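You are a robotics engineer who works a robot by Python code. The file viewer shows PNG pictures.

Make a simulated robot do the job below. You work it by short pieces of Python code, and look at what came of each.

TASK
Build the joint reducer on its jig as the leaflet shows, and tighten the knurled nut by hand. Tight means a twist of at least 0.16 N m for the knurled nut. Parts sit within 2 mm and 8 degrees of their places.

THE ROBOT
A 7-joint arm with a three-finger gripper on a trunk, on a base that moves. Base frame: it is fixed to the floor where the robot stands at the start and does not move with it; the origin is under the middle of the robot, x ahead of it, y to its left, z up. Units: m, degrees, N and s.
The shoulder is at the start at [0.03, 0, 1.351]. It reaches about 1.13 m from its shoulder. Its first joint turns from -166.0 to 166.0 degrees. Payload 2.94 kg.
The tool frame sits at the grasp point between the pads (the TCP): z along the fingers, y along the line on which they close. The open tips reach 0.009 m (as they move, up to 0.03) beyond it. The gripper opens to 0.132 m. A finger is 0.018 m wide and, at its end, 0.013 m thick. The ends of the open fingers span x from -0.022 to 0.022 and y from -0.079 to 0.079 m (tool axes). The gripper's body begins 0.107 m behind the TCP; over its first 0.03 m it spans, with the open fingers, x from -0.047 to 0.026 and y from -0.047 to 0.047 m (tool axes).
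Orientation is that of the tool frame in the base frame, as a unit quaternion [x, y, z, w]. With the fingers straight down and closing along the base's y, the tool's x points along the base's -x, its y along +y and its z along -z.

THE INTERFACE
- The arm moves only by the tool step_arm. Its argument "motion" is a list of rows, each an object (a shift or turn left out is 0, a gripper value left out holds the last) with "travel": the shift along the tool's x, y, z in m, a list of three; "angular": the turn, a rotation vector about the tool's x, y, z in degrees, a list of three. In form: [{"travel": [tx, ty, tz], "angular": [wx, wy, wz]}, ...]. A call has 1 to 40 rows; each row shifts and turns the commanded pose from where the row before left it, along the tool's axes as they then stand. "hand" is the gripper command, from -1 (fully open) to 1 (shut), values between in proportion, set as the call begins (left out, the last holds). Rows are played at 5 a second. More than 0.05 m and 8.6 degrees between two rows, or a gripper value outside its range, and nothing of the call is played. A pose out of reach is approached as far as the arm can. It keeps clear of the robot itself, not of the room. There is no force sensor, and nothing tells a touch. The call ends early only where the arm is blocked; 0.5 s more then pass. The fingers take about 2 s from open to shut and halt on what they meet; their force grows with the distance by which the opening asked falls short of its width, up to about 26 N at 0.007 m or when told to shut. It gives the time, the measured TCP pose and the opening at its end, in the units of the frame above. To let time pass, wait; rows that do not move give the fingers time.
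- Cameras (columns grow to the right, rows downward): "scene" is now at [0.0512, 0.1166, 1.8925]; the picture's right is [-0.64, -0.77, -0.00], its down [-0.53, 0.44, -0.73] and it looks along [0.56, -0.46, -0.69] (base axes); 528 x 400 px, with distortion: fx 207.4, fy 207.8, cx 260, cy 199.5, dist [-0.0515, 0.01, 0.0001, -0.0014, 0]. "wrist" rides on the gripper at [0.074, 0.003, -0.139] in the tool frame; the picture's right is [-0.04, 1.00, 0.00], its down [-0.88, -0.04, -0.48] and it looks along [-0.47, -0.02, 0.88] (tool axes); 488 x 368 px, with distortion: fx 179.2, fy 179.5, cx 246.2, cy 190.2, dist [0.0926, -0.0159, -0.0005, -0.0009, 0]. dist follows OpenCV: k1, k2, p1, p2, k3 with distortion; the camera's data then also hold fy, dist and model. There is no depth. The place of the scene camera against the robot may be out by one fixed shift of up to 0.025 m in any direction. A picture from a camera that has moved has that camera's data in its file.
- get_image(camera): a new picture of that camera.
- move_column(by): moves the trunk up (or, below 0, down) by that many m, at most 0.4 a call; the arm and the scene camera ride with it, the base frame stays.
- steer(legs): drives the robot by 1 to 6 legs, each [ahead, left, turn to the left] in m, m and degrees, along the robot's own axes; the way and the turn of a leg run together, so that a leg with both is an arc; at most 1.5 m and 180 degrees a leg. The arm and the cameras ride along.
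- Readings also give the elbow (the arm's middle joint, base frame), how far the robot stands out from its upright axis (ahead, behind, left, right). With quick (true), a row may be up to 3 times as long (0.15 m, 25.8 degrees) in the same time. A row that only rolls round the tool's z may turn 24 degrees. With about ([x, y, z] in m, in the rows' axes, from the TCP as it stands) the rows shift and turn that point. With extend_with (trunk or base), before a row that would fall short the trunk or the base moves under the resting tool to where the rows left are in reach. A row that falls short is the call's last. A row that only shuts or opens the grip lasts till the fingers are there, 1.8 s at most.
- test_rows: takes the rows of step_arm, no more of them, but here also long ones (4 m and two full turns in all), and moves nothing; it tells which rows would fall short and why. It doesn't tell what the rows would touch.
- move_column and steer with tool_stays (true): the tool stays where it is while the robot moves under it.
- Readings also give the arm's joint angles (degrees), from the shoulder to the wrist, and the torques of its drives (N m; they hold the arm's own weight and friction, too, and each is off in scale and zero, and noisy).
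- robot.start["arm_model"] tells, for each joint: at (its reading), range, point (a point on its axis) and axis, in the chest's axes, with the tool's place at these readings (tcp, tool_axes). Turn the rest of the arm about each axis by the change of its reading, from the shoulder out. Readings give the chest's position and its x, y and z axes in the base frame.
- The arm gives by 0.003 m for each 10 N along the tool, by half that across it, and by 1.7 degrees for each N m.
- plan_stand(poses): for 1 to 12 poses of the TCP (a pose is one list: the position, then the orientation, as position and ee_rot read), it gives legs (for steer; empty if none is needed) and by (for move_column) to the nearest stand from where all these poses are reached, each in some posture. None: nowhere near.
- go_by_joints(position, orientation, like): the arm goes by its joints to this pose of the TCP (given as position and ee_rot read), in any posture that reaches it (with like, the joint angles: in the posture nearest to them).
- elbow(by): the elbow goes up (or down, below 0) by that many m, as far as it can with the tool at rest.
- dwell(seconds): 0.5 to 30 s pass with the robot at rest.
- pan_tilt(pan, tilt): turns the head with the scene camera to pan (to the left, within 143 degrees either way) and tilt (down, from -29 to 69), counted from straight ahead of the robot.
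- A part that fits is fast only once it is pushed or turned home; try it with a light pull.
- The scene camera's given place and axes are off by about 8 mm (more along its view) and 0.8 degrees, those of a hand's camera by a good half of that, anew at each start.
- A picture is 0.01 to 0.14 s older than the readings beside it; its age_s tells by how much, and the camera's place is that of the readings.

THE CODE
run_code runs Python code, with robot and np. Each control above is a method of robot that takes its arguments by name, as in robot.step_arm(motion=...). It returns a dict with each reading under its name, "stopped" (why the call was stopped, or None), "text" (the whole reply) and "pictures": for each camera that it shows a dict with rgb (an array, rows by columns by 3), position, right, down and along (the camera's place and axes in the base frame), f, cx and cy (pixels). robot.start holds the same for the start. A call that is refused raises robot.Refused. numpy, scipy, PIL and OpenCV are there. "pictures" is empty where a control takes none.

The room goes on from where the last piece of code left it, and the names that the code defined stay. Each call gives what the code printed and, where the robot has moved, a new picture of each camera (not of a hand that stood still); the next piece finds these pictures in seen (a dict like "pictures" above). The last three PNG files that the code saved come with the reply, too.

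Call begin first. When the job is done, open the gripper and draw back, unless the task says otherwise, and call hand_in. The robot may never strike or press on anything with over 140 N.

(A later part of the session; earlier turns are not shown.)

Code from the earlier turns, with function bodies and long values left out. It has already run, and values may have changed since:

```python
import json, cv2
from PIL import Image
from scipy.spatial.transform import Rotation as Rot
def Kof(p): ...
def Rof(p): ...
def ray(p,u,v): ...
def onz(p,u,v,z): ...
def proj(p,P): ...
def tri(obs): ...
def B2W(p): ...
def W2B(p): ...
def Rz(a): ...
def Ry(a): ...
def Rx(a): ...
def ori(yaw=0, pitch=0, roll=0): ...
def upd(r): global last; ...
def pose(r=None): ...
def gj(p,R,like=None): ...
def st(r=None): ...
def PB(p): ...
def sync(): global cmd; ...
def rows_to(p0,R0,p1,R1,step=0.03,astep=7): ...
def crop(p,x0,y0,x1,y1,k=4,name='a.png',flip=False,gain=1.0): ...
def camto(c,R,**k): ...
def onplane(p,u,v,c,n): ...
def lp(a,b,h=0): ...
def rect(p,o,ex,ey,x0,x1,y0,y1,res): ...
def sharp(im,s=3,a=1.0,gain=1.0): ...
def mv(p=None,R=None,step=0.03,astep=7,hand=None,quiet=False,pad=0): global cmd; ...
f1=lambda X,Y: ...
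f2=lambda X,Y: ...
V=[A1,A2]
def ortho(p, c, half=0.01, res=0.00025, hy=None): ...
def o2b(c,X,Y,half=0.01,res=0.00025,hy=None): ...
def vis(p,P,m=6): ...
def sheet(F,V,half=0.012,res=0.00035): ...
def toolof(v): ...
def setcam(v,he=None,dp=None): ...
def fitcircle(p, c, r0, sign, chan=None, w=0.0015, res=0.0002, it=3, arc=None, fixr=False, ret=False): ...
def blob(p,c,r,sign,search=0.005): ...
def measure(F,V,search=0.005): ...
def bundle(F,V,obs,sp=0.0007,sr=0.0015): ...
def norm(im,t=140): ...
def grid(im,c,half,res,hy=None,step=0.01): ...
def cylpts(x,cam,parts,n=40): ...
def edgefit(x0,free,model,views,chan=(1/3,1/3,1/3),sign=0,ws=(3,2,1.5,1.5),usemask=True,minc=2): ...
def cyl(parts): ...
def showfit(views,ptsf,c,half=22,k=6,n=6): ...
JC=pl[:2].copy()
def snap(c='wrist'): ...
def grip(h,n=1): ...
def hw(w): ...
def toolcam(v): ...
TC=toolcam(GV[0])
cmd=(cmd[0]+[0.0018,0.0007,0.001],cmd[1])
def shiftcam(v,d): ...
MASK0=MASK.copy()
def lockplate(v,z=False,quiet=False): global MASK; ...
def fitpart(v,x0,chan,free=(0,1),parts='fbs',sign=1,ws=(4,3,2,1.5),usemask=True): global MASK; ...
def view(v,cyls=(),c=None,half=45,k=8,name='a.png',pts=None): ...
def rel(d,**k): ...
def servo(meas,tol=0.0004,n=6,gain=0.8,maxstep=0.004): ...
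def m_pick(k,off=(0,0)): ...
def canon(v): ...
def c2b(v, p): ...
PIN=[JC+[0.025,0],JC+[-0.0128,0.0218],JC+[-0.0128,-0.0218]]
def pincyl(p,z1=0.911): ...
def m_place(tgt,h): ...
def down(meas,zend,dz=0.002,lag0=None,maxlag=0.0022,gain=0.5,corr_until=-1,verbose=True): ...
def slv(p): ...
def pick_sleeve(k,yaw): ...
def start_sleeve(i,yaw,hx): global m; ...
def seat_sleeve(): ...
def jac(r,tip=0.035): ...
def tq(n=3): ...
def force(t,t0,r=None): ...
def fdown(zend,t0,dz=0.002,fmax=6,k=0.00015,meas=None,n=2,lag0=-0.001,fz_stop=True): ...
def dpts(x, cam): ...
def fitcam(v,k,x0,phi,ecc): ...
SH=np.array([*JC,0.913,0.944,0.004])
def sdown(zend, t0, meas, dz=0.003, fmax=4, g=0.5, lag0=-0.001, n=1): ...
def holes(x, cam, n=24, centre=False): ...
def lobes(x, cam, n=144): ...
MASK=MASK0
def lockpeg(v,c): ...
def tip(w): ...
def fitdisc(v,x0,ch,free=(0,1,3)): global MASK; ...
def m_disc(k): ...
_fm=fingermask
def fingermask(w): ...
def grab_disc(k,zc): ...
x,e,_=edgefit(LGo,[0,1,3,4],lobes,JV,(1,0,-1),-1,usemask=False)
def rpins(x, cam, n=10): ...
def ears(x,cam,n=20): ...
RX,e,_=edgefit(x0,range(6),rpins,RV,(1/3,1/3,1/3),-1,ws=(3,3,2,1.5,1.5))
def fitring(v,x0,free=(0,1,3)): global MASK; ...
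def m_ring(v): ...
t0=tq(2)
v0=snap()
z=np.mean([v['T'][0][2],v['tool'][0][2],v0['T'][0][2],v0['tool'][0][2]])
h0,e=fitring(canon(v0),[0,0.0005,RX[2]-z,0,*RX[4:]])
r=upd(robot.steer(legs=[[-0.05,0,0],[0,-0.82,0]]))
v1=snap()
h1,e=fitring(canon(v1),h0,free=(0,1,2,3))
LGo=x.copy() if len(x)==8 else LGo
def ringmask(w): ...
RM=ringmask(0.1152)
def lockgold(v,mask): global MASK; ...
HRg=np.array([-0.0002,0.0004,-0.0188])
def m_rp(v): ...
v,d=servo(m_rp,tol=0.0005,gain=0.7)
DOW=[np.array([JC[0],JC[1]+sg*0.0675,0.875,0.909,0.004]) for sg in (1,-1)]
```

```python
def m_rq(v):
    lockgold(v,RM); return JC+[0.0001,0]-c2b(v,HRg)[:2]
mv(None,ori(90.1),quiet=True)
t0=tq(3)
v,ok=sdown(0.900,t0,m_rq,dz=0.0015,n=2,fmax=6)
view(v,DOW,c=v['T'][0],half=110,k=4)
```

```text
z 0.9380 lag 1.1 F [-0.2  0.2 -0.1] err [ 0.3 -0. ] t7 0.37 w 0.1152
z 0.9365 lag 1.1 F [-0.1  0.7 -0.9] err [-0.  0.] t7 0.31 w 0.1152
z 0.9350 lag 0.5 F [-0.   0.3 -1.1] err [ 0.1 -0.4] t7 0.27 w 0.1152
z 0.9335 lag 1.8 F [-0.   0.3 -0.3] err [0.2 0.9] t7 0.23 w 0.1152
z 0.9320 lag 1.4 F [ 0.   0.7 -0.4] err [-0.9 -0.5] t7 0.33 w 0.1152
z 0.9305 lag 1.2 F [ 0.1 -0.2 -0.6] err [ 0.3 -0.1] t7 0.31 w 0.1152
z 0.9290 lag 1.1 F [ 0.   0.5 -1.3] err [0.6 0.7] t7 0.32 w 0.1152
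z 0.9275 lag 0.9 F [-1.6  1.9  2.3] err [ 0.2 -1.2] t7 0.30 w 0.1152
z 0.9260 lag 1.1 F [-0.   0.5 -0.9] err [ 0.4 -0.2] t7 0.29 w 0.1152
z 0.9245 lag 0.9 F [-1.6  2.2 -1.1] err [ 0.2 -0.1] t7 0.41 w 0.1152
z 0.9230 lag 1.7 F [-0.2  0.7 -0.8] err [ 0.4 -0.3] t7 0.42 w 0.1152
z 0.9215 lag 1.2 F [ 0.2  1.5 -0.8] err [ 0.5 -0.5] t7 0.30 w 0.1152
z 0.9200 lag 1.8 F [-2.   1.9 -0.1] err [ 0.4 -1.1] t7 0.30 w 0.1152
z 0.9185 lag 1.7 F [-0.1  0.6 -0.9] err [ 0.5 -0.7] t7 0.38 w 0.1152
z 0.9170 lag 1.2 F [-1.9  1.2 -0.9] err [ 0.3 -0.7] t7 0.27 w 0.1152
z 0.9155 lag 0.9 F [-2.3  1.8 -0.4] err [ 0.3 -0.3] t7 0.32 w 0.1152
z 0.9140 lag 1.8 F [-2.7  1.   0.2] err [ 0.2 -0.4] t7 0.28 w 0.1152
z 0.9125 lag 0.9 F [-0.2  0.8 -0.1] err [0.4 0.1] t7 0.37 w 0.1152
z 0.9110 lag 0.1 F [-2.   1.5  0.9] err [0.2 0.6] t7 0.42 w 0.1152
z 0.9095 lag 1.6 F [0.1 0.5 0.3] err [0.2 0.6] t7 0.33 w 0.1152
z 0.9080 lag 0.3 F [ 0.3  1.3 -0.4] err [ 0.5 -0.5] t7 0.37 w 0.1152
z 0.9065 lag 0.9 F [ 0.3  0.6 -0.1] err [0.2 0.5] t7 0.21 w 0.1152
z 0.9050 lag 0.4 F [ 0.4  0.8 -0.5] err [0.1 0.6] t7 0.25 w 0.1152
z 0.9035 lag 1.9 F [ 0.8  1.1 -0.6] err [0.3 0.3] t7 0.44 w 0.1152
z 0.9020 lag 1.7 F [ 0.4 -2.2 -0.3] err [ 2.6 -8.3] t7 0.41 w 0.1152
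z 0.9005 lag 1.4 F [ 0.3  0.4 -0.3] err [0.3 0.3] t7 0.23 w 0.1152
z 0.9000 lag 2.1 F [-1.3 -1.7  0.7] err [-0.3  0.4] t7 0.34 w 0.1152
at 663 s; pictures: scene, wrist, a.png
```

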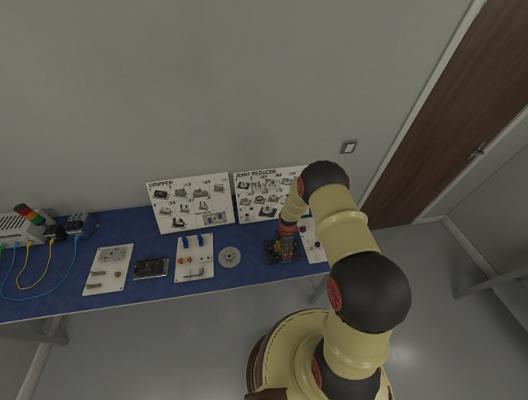

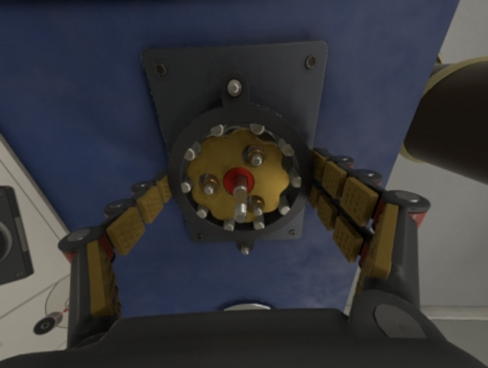

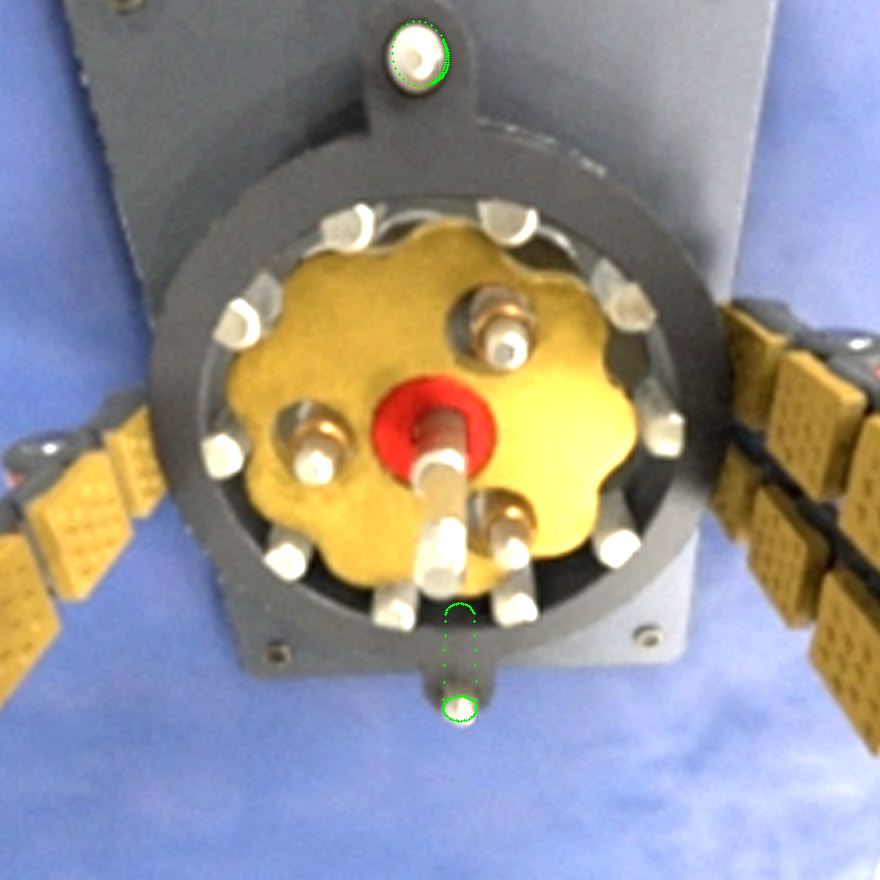

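```python
v,ok=fdown(0.896,t0,dz=0.001,fmax=6,n=2,lag0=0)
rel([0,0,0.0012],quiet=True)
grip(-1,3)
mv([*cmd[0][:2],0.92],step=0.005); mv([*cmd[0][:2],1.0],step=0.015,pad=1)
JV=[]
for p,yaw in [([0.411,-0.60,0.99],90),([0.42,-0.625,0.99],0),([0.411,-0.65,0.99],-90)]:
    mv(p,ori(yaw),astep=8,pad=1); v=snap(); lockgold(v,MASK0); print(v['info']); JV.append(v)
RJ,e,_=edgefit([*JC,0.904,np.radians(90)/100,*RX[4:]],range(4),rpins,JV,(1/3,1/3,1/3),-1);print(RJ,RJ[:2]-JC,np.degrees(RJ[3]*100),e)
Image.fromarray(np.hstack([view(v,pts=rpins(RJ,0)[0],c=[*JC,0.9],half=70,k=3,name=None) for v in JV])).save('a.png')
```

```text
z 0.9000 lag 1.0 F [-2.5 -2.3  2. ] err [0. 0.] t7 0.32 w 0.1152
z 0.8990 lag 2.0 F [-0.9 -1.1  1.9] err [0. 0.] t7 0.34 w 0.1152
z 0.8980 lag 2.5 F [-3.5  0.3  6.9] err [0. 0.] t7 0.45 w 0.1152
CONTACT
t 669.8 p [ 0.4121 -0.6249  0.9212] rv [90.14  0.25  0.05] w 0.1321 q [3.4, 22.7, 55.6, 80.7, -0.3, 20.7, -92.9] stop None
t 671.5 p [ 0.4124 -0.6248  1.0006] rv [90.14  0.25  0.05] w 0.1321 q [3.5, 13.8, 52.6, 86.3, -0.3, 27.0, -93.0] stop None
t 672.3 p [ 0.4112 -0.6023  0.991 ] rv [90.14  0.25  0.05] w 0.1321 q [0.9, 14.9, 52.9, 85.8, -0.4, 26.2, -90.3] stop None
shift [ 0.9 -1.1] dyaw 0.05 e 0.20 n 144 | holes [-0.1 -0.3] -0.17
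t 675.1 p [ 0.4206 -0.6254  0.9883] rv [-0.41  0.13  0.1 ] w 0.1321 q [3.7, 15.7, 51.7, 85.1, 0.5, 27.3, -3.6] stop None
shift [ 1.6 -1.2] dyaw -0.18 e 0.20 n 144 | holes [-0.4  0.1] 0.05
t 678.2 p [ 0.4121 -0.651   0.9897] rv [-89.95   0.18   0.14] w 0.1321 q [6.6, 15.1, 51.5, 86.7, 0.3, 26.4, 83.4] stop None
shift [-0. -1.] dyaw -0.17 e 0.20 n 144 | holes [0.  0.2] -0.55
[ 0.4113 -0.6253  0.9041  0.0157  0.045   0.0043  0.068   0.0044] [0.0002 0.0001] 90.1862385376565 0.30474848824221146
at 678 s; pictures: scene, wrist, a.png
```

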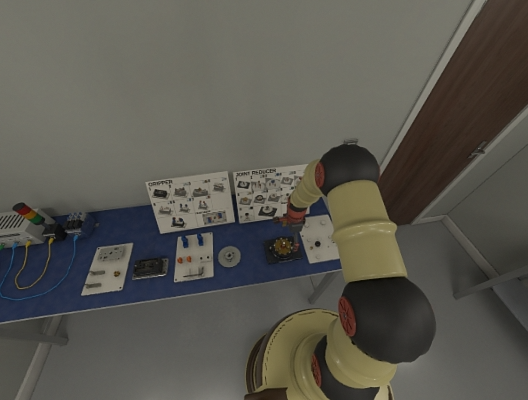

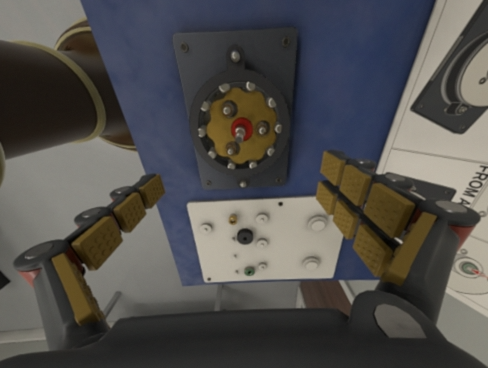

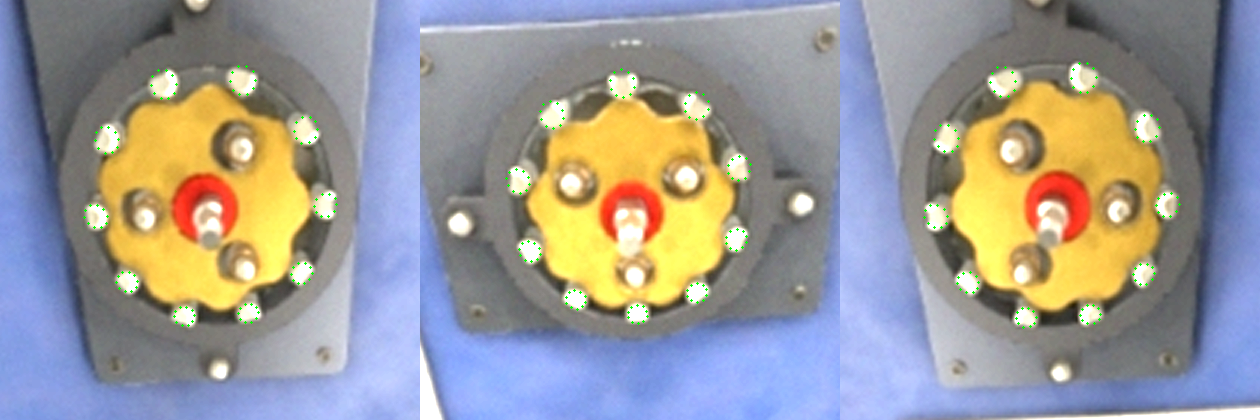

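```python
CC=np.array([0.425,-0.35])
CVs=[]
mv([0.42,-0.50,1.0],ori(0),astep=8)
for p,yaw in [([0.44,-0.35,0.97],0),([0.38,-0.36,0.98],0),([0.42,-0.32,0.97],90),([0.42,-0.38,0.97],-90)]:
    mv(p,ori(yaw),astep=8,pad=1); CVs.append(snap())
Image.fromarray(np.vstack([np.hstack([norm(ortho(v,[*CC,0.868],0.08,0.0003),90) for v in CVs[i:i+2]]) for i in (0,2)])).save('a.png')
```

```text
t 681.1 p [ 0.419  -0.5016  1.0013] rv [ 0.17 -0.24 -0.09] w 0.1321 q [-10.2, 15.7, 49.8, 85.9, -0.1, 28.2, 10.4] stop None
t 682.9 p [ 0.4398 -0.3502  0.971 ] rv [ 0.06 -0.24 -0.09] w 0.1321 q [-24.5, 26.8, 46.0, 75.1, -0.2, 31.6, 25.0] stop None
t 684.1 p [ 0.3817 -0.3602  0.9788] rv [ 0.06 -0.34  0.04] w 0.1321 q [-26.2, 19.1, 49.7, 83.9, -0.2, 26.8, 26.6] stop None
t 686.8 p [ 0.4202 -0.3191  0.9715] rv [90.3  -0.23  0.11] w 0.1321 q [-27.9, 26.6, 45.7, 76.2, 0.5, 31.1, -62.6] stop None
t 691.8 p [ 0.4194 -0.3812  0.9698] rv [-90.44   0.16  -0.02] w 0.1321 q [-22.3, 23.2, 46.6, 80.9, 0.5, 29.0, 112.5] stop None
at 692 s; pictures: scene, wrist, a.png
```

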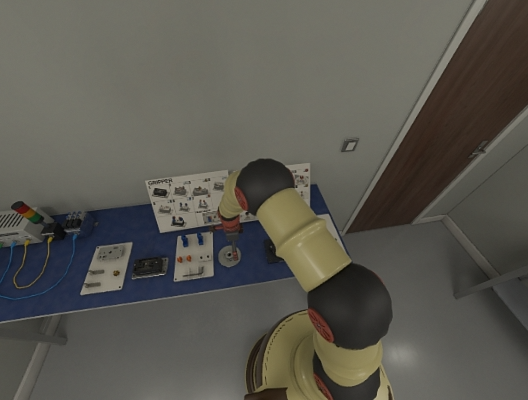

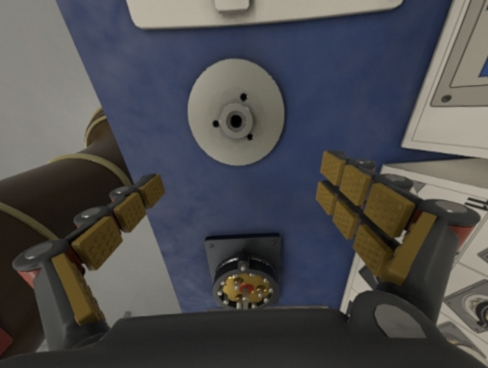

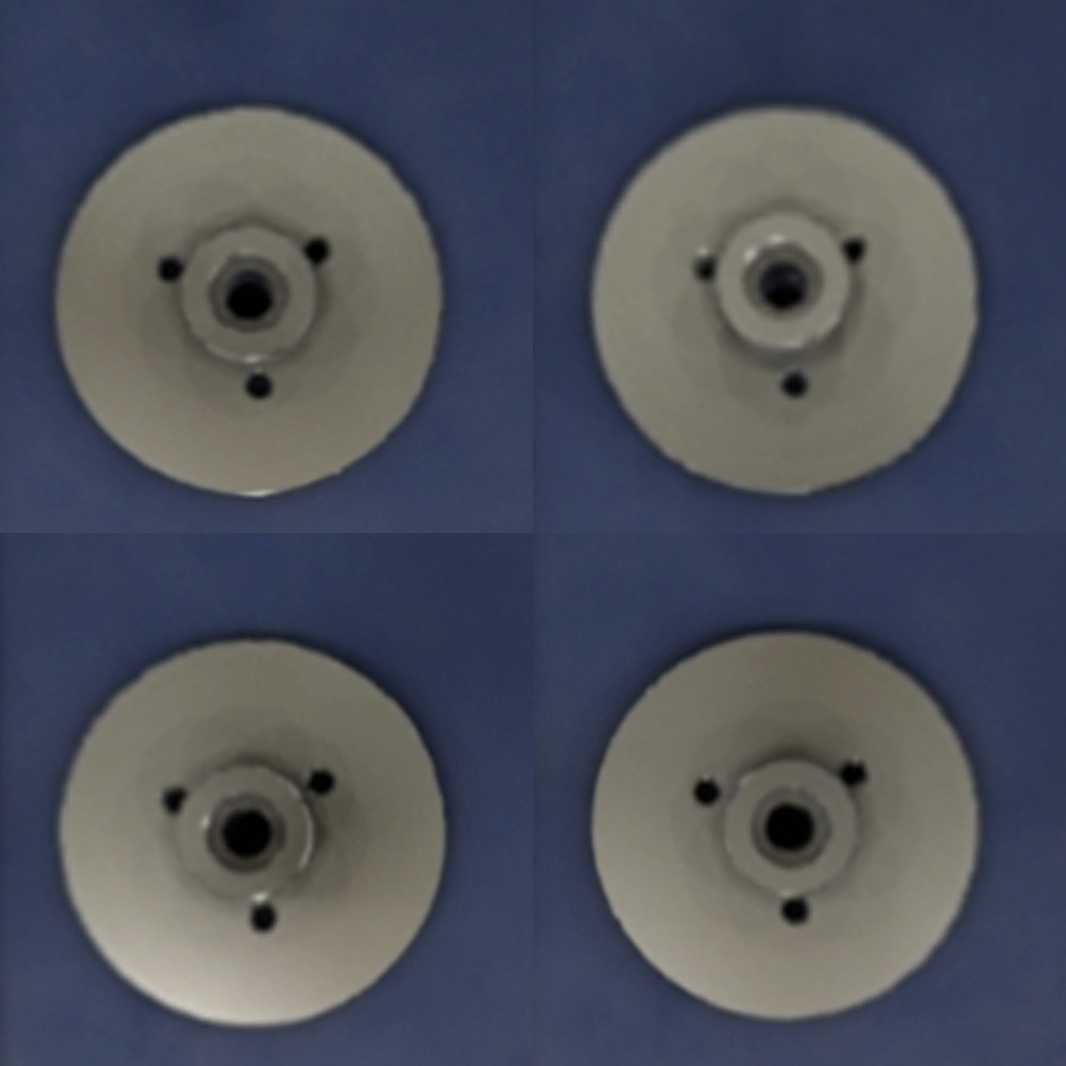

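```python
CC=np.array([0.4152,-0.345])
vs=CVs+[v for v in JV if vis(v,[*CC,0.87],40)]
cp,e,_=edgefit([*CC,0.861,0.867,0.058],[0,1,3,4],lambda x,c:cylpts(x,c,'f',120),CVs,(1,0,0),-1,ws=(3,2,1.5));print(cp,e)
def lockcyl(v,x0,chan,sign,parts='f',mask=None):
    global MASK
    MASK=mask if mask is not None else (fingermask(v['w']) if v['w']<0.125 else MASK0)
    x,e,dbg=edgefit(x0,[0,1],lambda x,c:cylpts(x,c,parts,160),[v],chan,sign,ws=(3,2,1.5)); MASK=MASK0
    d=np.r_[np.array(x0[:2])-x[:2],0]; shiftcam(v,d); return d*1000,e,len(dbg[0][1])
for v in CVs: print(lockcyl(v,cp,(1,0,0),-1))
CX,e,_=edgefit([*cp[:2],cp[3],np.radians(66.4)/100,0.0254,0.0038,0.007],range(6),holes,CVs,(1/3,1/3,1/3),1,ws=(2,1.5,1.5));print(CX,np.degrees(CX[3]*100),e)
hub,e,_=edgefit([*cp[:2],0.867,0.880,0.019],[0,1,3,4],cyl('f'),CVs,(1/3,1/3,1/3),-1,ws=(2,1.5,1.5),minc=0.5);print(hub,e)
mv([0.33,-0.35,0.95],ori(0,25),astep=8,pad=1); v=snap(); lockcyl(v,cp,(1,0,0),-1); CVs.append(v)
Image.fromarray(showfit(CVs,lambda v:np.vstack([holes(CX,0)[0],cylpts(hub,v['position'],'fnbs')[0],cylpts(cp,v['position'],'fnb',100)[0]]),[*CC,0.87],half=55,k=4,n=3)).save('a.png')
```

```text
[ 0.4152 -0.3452  0.861   0.8658  0.0583] 0.2803705605508548
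(array([ 0.3192, -0.647 ,  0.    ]), 0.10261710862602204, 80)
(array([-0.5268,  0.1815,  0.    ]), 0.10128932646039329, 80)
(array([0.2231, 0.1527, 0.    ]), 0.10193236936573624, 80)
(array([-1.9639,  0.654 ,  0.    ]), 0.09794769359938257, 80)
[ 0.4151 -0.3453  0.8655  0.0117  0.0258  0.0036  0.007 ] 66.96315573777595 0.19592493151309448
[ 0.4154 -0.3453  0.867   0.8787  0.019 ] 0.20953474976686226
t 694.7 p [ 0.3312 -0.3502  0.9493] rv [ -0.11 -25.07   0.4 ] w 0.1321 q [-38.0, -7.9, 88.7, 76.9, -83.7, 15.1, 119.0] stop None
at 695 s; pictures: scene, wrist, a.png
```

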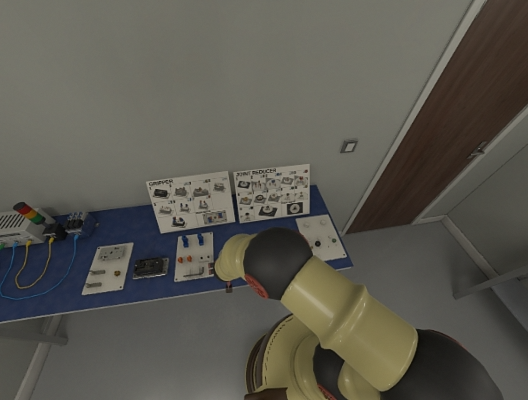

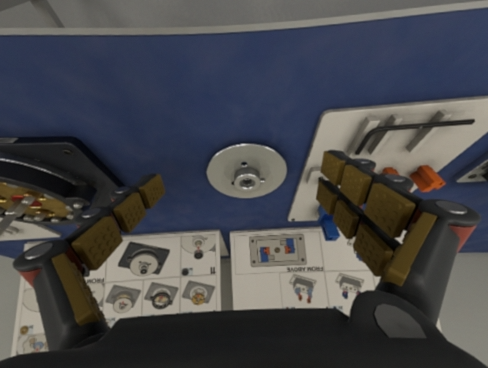

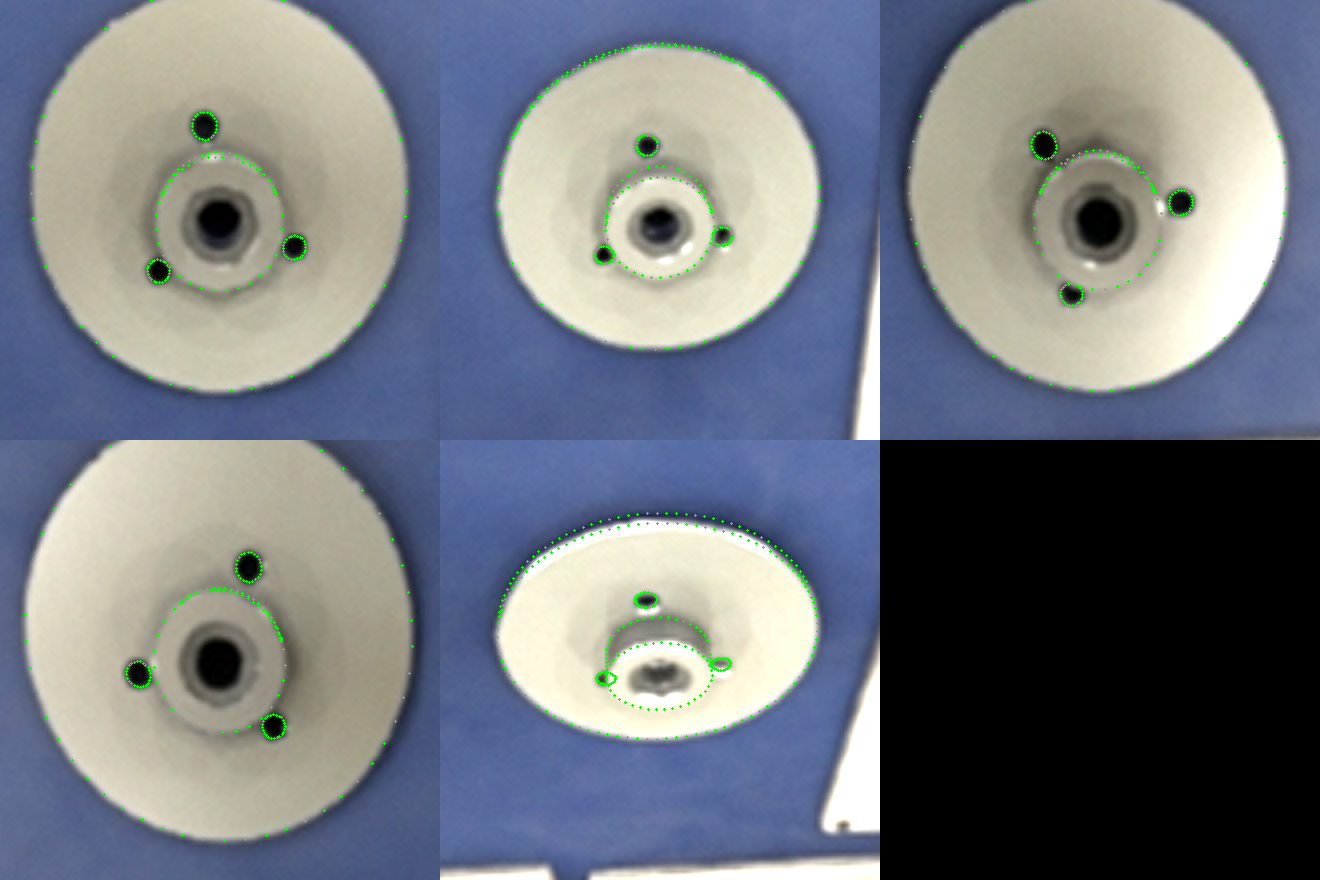

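```python
mv([0.36,-0.35,1.02],ori(0,20))
gj([0.415,-0.345,1.0],ori(7),like=[-25,30,30,90,0,30,20]); sync(); st()
grip(hw(0.05))
def fitcover(v,x0,free=(0,1)):
    global MASK
    MASK=fingermask(v['w'])
    x,e,dbg=edgefit(x0,free,lambda x,c:cylpts(x,c,'f',160),[v],(1,0,0),-1,ws=(3,2,1.5)); MASK=MASK0; return x,e
def m_cov(v):
    x,e=fitcover(v,cp); m_cov.x=x; return x[:2]-(v['T'][0]+v['T'][1]@[0,0.0005,0.025])[:2]
mv([*cp[:2],0.92],ori(7),step=0.015,pad=1); v,d=servo(m_cov,tol=0.001,gain=0.7); assert np.linalg.norm(d)<0.002
mv([*cmd[0][:2],0.905],step=0.005,pad=1); v,d=servo(m_cov,tol=0.0006,gain=0.7)
view(v,[m_cov.x],half=80,k=5)
```

```text
t 696.4 p [ 0.3594 -0.3511  1.0189] rv [ -0.03 -20.18  -0.05] w 0.1321 q [-33.9, 5.3, 55.6, 96.8, -65.5, 12.3, 97.6] stop None
t 698.8 p [ 0.414  -0.3433  1.0009] rv [ 6.95  0.33 -0.36] w 0.1321 q [-26.1, 29.2, 31.8, 89.8, -0.2, 29.2, 19.6] stop None
t 702.0 p [ 0.4184 -0.3469  0.9188] rv [ 7.07 -0.21  0.47] w 0.0499 q [-25.6, 37.2, 34.4, 85.3, 0.9, 22.4, 17.9] stop None
 err mm [-1.76  1.01] T [ 0.4177 -0.3467  0.9191] cmd [ 0.4152 -0.3452  0.92  ]
 err mm [-0.85 -0.34] T [ 0.4168 -0.3446  0.9189] cmd [ 0.414  -0.3445  0.92  ]
t 703.7 p [ 0.4162 -0.345   0.907 ] rv [ 7.07 -0.21  0.47] w 0.0499 q [-25.8, 38.6, 34.8, 84.5, 1.0, 21.4, 18.1] stop None
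 err mm [ 0.14 -0.22] T [ 0.4153 -0.3445  0.905 ] cmd [ 0.414  -0.3445  0.905 ]
at 704 s; pictures: scene, wrist, a.png
```

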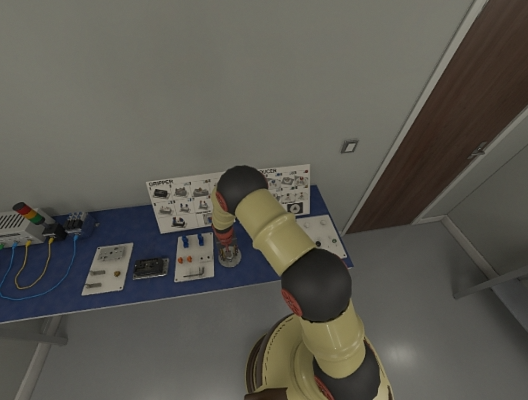

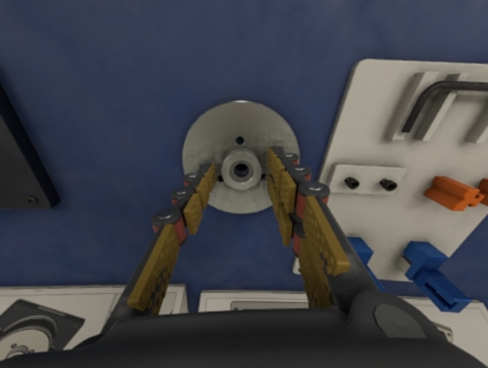

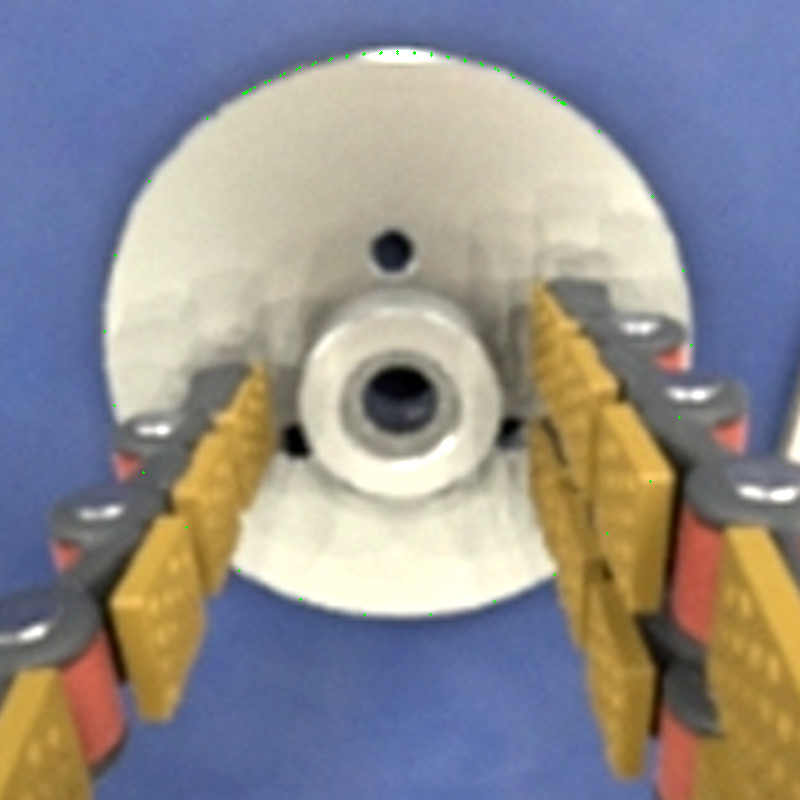

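```python
def level(yaw,g=0.7):
    global cmd
    Rm_=snap()['T'][1]; dR=Rot.from_matrix(Rm_@cmd[1].T).as_rotvec()
    cmd=(cmd[0],Rot.from_rotvec(dR*g).as_matrix()@cmd[1]); mv(None,ori(yaw),pad=1)
level(7)
mv([*cmd[0][:2],0.9003],pad=1); v,d=servo(m_cov,tol=0.0006,gain=0.7); t0=tq(2)
print(grip(hw(0.029),3)); upd(robot.dwell(seconds=0.5)); v0=snap(); z=np.mean([v['T'][0][2],v['tool'][0][2],v0['T'][0][2],v0['tool'][0][2]]); print(z,force(tq(2),t0))
def cover_in_hand(v,z0):
    vc=canon(v); x,e=fitcover(vc,[0,0.0005,z0-0.005,z0,0.0583],free=(0,1,3))
    o=fitcircle(vc,[x[0]-0.0256,x[1],x[3]],0.0037,0,w=0.0012)
    print(x,e,'hole',o,'ang',np.degrees(np.arctan2(o[0][1]-x[1],o[0][0]-x[0]))%360); return x,o[0]
hc0,ho0=cover_in_hand(v0,0.8658-z)
rel([0,0,0.012],step=0.003); rel([0,0,0.03],step=0.01,pad=1); print(force(tq(2),t0))
v1=snap(); hc1,ho1=cover_in_hand(v1,0.8658-z)
Image.fromarray(np.hstack([view(canon(v),[hc0],half=80,k=4,name=None) for v in (v0,v1)])).save('a.png')
```

```text
t 704.1 p [ 0.4155 -0.3453  0.9042] rv [ 7.18  0.11 -0.12] w 0.0499 q [-26.0, 38.9, 34.7, 84.2, -0.2, 21.9, 19.4] stop None
t 704.9 p [ 0.4142 -0.3449  0.8996] rv [ 7.07 -0.01 -0.11] w 0.0499 q [-26.1, 39.4, 34.8, 83.9, -0.2, 21.5, 19.5] stop None
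 err mm [ 1.1 -0.3] T [ 0.4143 -0.3449  0.9005] cmd [ 0.414  -0.3445  0.9003]
 err mm [ 0.48 -0.29] T [ 0.4146 -0.3451  0.8992] cmd [ 0.4148 -0.3448  0.9003]
0.0373
0.8991978339288539 [ 0.3402 -0.1751 -1.9163]
[ 0.0005  0.0005 -0.0384 -0.033   0.0583] 0.09849438600741608 hole (array([-0.0254,  0.0004, -0.033 ]), np.float64(0.003710208437130973), np.float64(9.453882916184717e-05)) ang 180.09818769818546
t 710.9 p [ 0.4164 -0.3455  0.9112] rv [ 7.07  0.1  -0.23] w 0.0373 q [-26.0, 38.3, 34.5, 84.5, -0.3, 22.5, 19.5] stop None
t 712.1 p [ 0.4166 -0.3461  0.9407] rv [ 7.07  0.1  -0.23] w 0.0373 q [-25.9, 34.9, 33.9, 86.4, -0.3, 24.6, 19.4] stop None
[ 0.0649 -0.1201 -2.734 ]
[ 0.0003  0.0004 -0.0384 -0.0328  0.0583] 0.09869371906354234 hole (array([-0.0263,  0.0006, -0.0328]), np.float64(0.0030582882423517625), np.float64(0.00018889562253745942)) ang 179.54871395675093
at 713 s; pictures: scene, wrist, a.png
```

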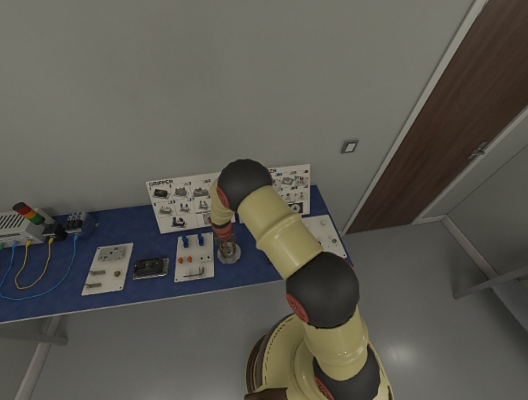

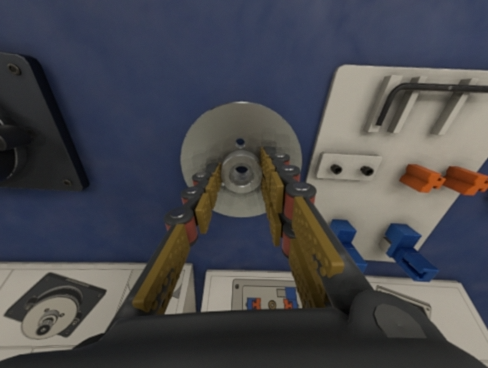

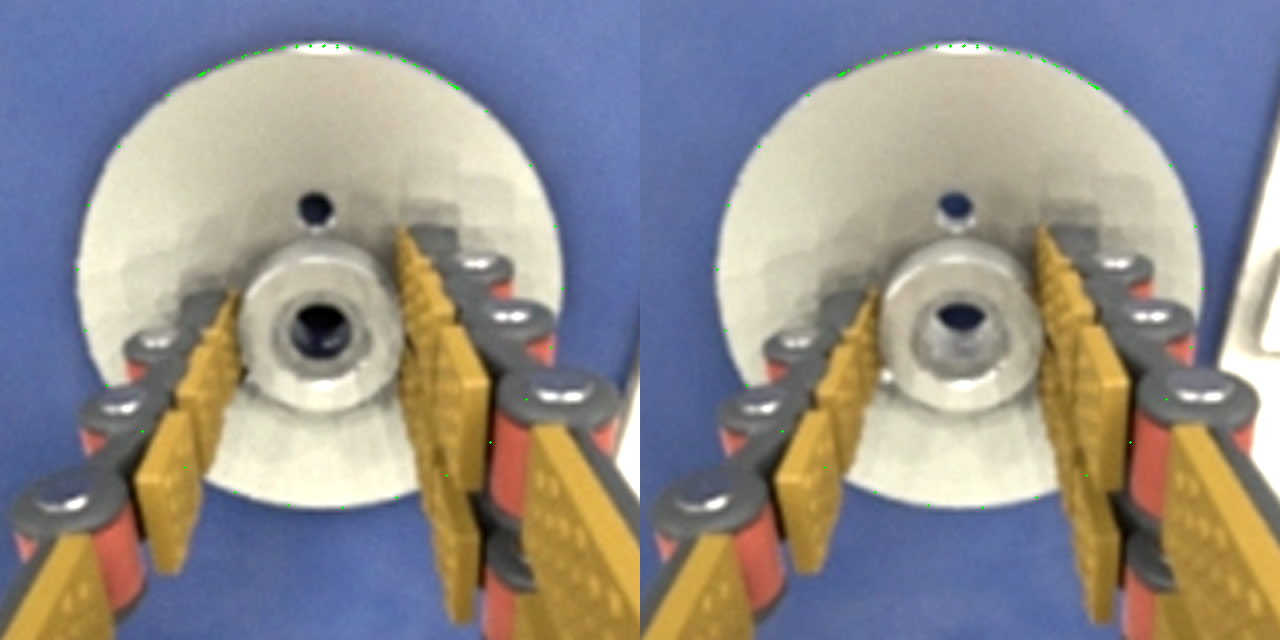

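```python
def basepts(x,cam,n=24):
    # cx,cy,yaw/100,hx,hy,z0,z1
    R=Rz(np.degrees(x[2]*100));P=[];T=[];N=[];t=np.linspace(-0.85,0.85,n)
    for nx,ny in [(1,0),(-1,0),(0,1),(0,-1)]:
        nn=np.array([nx,ny,0.]);tt=np.array([-ny,nx,0.]);h=x[3] if nx else x[4];L=x[4] if nx else x[3]
        P.append((nn*h+np.outer(t*L,tt))@R.T);T.append(np.tile(R@tt,(n,1)));N.append(np.tile(R@nn,(n,1)))
    P=np.vstack(P)+[x[0],x[1],0];T=np.vstack(T);N=np.vstack(N);near=((cam-P)[:,:2]*N[:,:2]).sum(1)>0;P[:,2]=np.where(near,x[5],x[6]);return P,T,N
for i in [0,4,6,7,8,9,10,13,14]: lockplate(V[i],quiet=True)
vs=JV+[V[i] for i in [0,4,6,7,8,9,10,13,14]]
BX,e,_=edgefit([*JC,0,0.062,0.088,0.861,0.875],range(7),basepts,vs,(-1,0,1),1,ws=(4,3,2,1.5,1.5),minc=1);print(BX,BX[:2]-JC,np.degrees(BX[2]*100),e)
def lockbase(v,mask=None):
    global MASK
    MASK=mask if mask is not None else (fingermask(v['w']) if v.get('w',0.132)<0.125 else MASK0)
    x,e,dbg=edgefit(BX,[0,1,2],basepts,[v],(-1,0,1),1,ws=(3,2,1.5,1.5),minc=1); MASK=MASK0
    d=np.r_[BX[:2]-x[:2],0]; shiftcam(v,d); v['info']='shift %s dyaw %.2f e %.2f n %d'%((d[:2]*1000).round(1),np.degrees((x[2]-BX[2])*100),e,len(dbg[0][1])); return d
for v in vs:
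    q=dict(v); lockbase(q); print(q['info'])
Image.fromarray(showfit(vs[:6],lambda v:basepts(BX,v['position'])[0],[*JC,0.87],half=100,k=2,n=3)).save('a.png')
```

```text
[ 0.4113 -0.6253  0.      0.0661  0.0916  0.8631  0.8721] [0.0002 0.0001] 0.2184328607815415 0.29253539940924794
shift [-0.4  0. ] dyaw -0.10 e 0.30 n 95
shift [-0.5  0.2] dyaw -0.31 e 0.30 n 87
shift [ 0.  -0.1] dyaw -0.11 e 0.23 n 93
shift [-0.1 -0. ] dyaw -0.04 e 0.21 n 96
shift [0.  0.2] dyaw -0.02 e 0.29 n 88
shift [-0.1 -0.1] dyaw 0.22 e 0.30 n 82
shift [0.1 0. ] dyaw -0.03 e 0.21 n 95
shift [ 0.1 -0.1] dyaw -0.03 e 0.20 n 87
shift [-0.  -0.1] dyaw 0.01 e 0.32 n 83
shift [0.1 0.2] dyaw -0.07 e 0.30 n 92
shift [ 0.1 -0. ] dyaw 0.09 e 0.27 n 74
shift [0.2 0.1] dyaw 0.17 e 0.30 n 94
at 713 s; pictures: a.png
```

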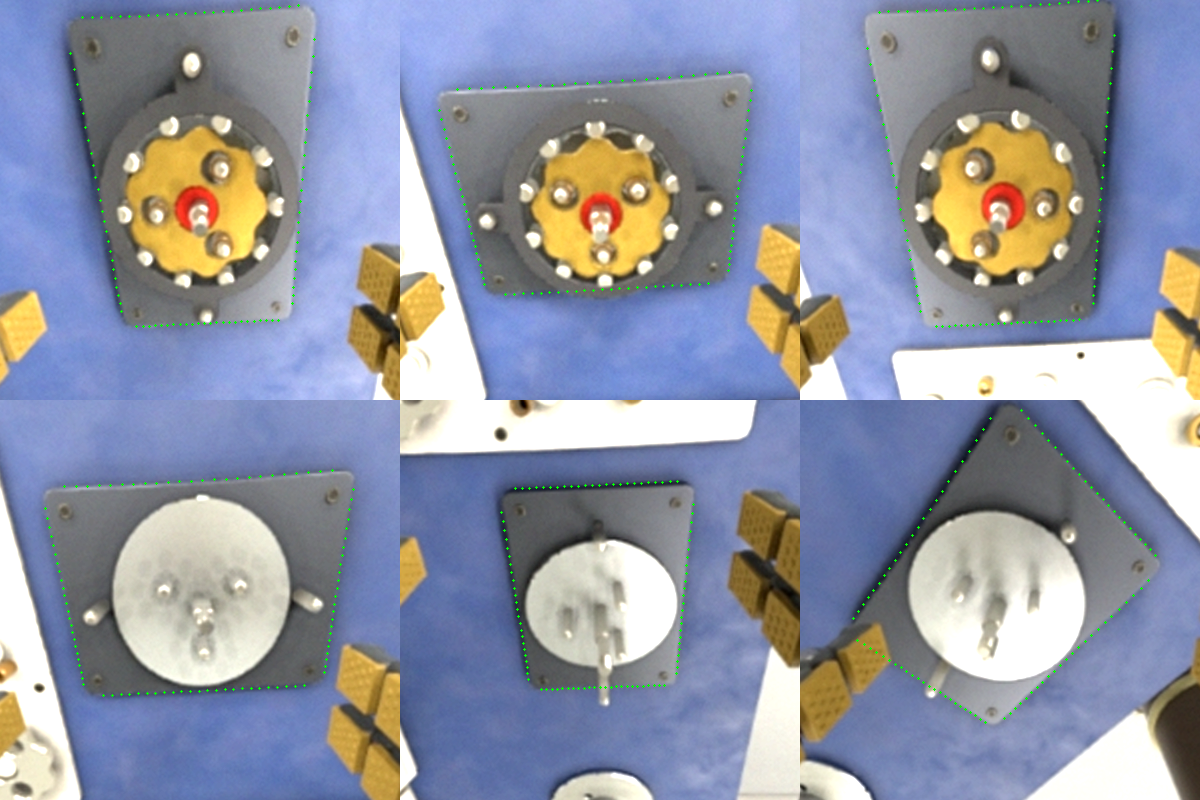

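```python
HELD=(0.062,0.032,0.040)
HC=np.array([0.0004,0.0005,-0.0389])
def m_cp(v):
    lockbase(v); m_cp.info=v['info']; return JC+[0.0001,0]-c2b(v,HC)[:2]
mv([*cmd[0][:2],1.01]); mv([*JC,1.01],ori(60.2),step=0.02); mv([*JC,0.993],step=0.01,pad=1)
level(60.2)
v,d=servo(m_cp,tol=0.0006,gain=0.7); print(m_cp.info)
t0=tq(3)
im0=view(v,[SH],pts=basepts(BX,v['position'])[0],half=100,k=3,name=None)
v,ok=sdown(0.960,t0,m_cp,dz=0.003); print(m_cp.info)
Image.fromarray(np.hstack([im0,view(v,[SH]+[pincyl(p) for p in PIN],pts=basepts(BX,v['position'])[0],half=100,k=3,name=None)])).save('a.png')
```

```text
t 714.1 p [ 0.4171 -0.3452  1.0112] rv [ 7.07  0.1  -0.23] w 0.0373 q [-25.9, 28.1, 31.9, 89.9, -0.2, 29.9, 19.4] stop None
t 718.0 p [ 0.4141 -0.6256  1.0096] rv [60.34 -0.03  0.36] w 0.0373 q [3.7, 21.7, 35.8, 97.9, 0.4, 24.6, -64.2] stop None
t 719.0 p [ 0.4115 -0.6252  0.9916] rv [60.45  0.    0.  ] w 0.0373 q [3.7, 23.1, 36.8, 97.3, 0.2, 22.4, -64.1] stop None
t 719.5 p [ 0.4119 -0.6252  0.9914] rv [60.45  0.    0.  ] w 0.0373 q [3.7, 23.1, 36.7, 97.3, 0.2, 22.4, -64.1] stop None
 err mm [-1.75  0.13] T [ 0.4131 -0.6261  0.9921] cmd [ 0.4111 -0.6254  0.993 ]
 err mm [-0.35  0.24] T [ 0.4116 -0.6262  0.9915] cmd [ 0.4099 -0.6253  0.993 ]
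shift [-0.4  0. ] dyaw -0.21 e 0.21 n 40
z 0.9930 lag 0.4 F [-0.2 -0.6  0.6] err [-0.5  0.1] t7 0.27 w 0.0373
z 0.9900 lag 0.0 F [-0.   0.4 -0.2] err [-0.3 -0.3] t7 0.26 w 0.0373
z 0.9870 lag -0.4 F [0.  0.5 0.9] err [-0.9  0.6] t7 0.18 w 0.0373
z 0.9840 lag 0.2 F [ 0.3 -0.5 -0.7] err [0.3 0.5] t7 0.21 w 0.0373
z 0.9810 lag -0.3 F [ 0.1  0.7 -0.8] err [-0.  -0.1] t7 0.31 w 0.0373
z 0.9780 lag 0.3 F [ 0.2 -0.6  0. ] err [0.1 0.1] t7 0.25 w 0.0373
z 0.9750 lag -0.2 F [-0.  -0.2 -0.5] err [0.  0.3] t7 0.32 w 0.0373
z 0.9720 lag -0.7 F [ 0.3 -0.5  0.7] err [0.2 0.5] t7 0.26 w 0.0373
z 0.9690 lag -0.6 F [ 0.4  1.  -0.3] err [ 1.  -0.3] t7 0.29 w 0.0373
z 0.9660 lag -0.2 F [ 0.4  0.5 -0.5] err [-0.2 -0.3] t7 0.39 w 0.0373
z 0.9630 lag 0.9 F [ 0.4 -0.4 -0.3] err [-0.1 -0. ] t7 0.26 w 0.0373
z 0.9600 lag -0.2 F [ 0.4 -0.1 -0.8] err [0.4 0.5] t7 0.22 w 0.0373
shift [ 0.9 -1. ] dyaw -0.11 e 0.27 n 43
at 734 s; pictures: scene, wrist, a.png
```

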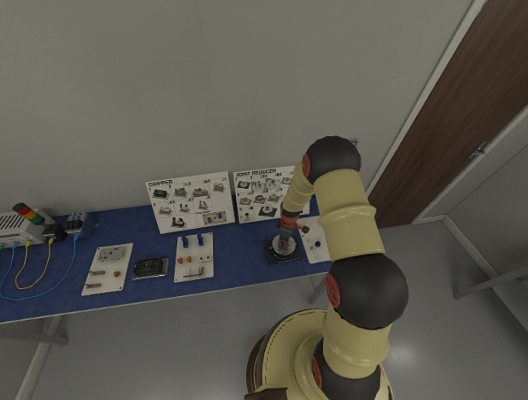

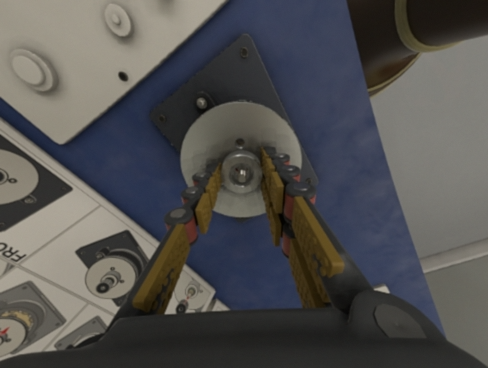

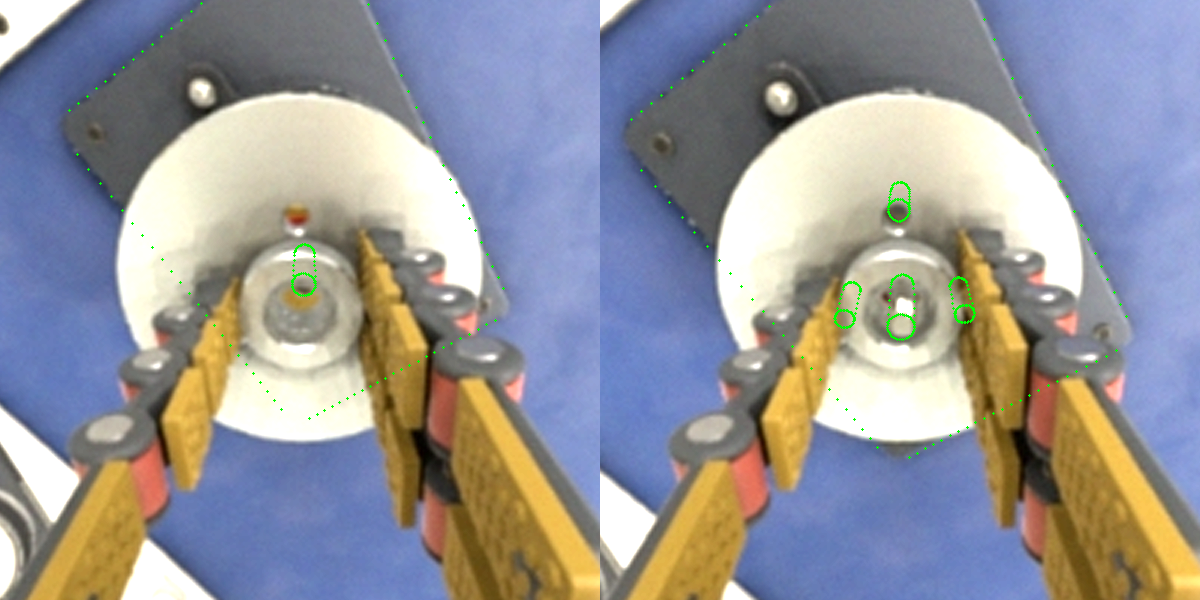

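```python
v,ok=sdown(0.940,t0,m_cp,dz=0.0012,n=2,fmax=6); print(m_cp.info)
view(v,[],half=70,k=6)
```

```text
z 0.9600 lag -0.2 F [ 0.3 -0.1 -0.2] err [0.2 0.5] t7 0.30 w 0.0373
z 0.9588 lag 0.2 F [ 0.2  0.1 -0.2] err [-0.3 -0.6] t7 0.28 w 0.0373
z 0.9576 lag -0.7 F [ 0.3 -0.3 -0.7] err [ 0.2 -0.3] t7 0.25 w 0.0373
z 0.9564 lag 0.2 F [ 0.4  0.2 -0.4] err [ 0.  -0.3] t7 0.08 w 0.0373
z 0.9552 lag -0.1 F [0.2 0.4 0. ] err [0.1 0. ] t7 0.33 w 0.0373
z 0.9540 lag -0.7 F [ 0.5 -0.5 -0.7] err [0.1 0.1] t7 0.23 w 0.0373
z 0.9528 lag -0.1 F [ 0.2  0.5 -0.7] err [-0.6  0.7] t7 0.24 w 0.0373
z 0.9516 lag 0.5 F [ 0.5 -0.2 -1.5] err [-0.9 -0.2] t7 0.21 w 0.0373
z 0.9504 lag 0.4 F [ 0.6  0.3 -1.8] err [-0.8 -0.2] t7 0.33 w 0.0373
z 0.9492 lag 0.3 F [1.3 1.6 0.8] err [ 0.2 -0.3] t7 0.36 w 0.0373
z 0.9480 lag -1.4 F [ 0.9  0.6 -0.5] err [-0.1 -0.8] t7 0.23 w 0.0373
z 0.9468 lag -0.6 F [0.6 3.5 0.3] err [ 0.1 -0.6] t7 0.42 w 0.0373
z 0.9456 lag -0.2 F [ 1.2  1.1 -1.5] err [-0.1 -0.6] t7 0.31 w 0.0373
z 0.9444 lag 0.6 F [0.9 2.9 1.7] err [ 0.1 -0.5] t7 0.42 w 0.0373
z 0.9432 lag 1.4 F [0.  1.2 4.9] err [-0.1 -0.5] t7 0.33 w 0.0373
z 0.9420 lag 2.6 F [-0.8  1.3  6.4] err [ 0.1 -0.5] t7 0.24 w 0.0373
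CONTACT
shift [ 0.3 -0.4] dyaw -0.04 e 0.26 n 57
at 758 s; pictures: scene, wrist, a.png
```

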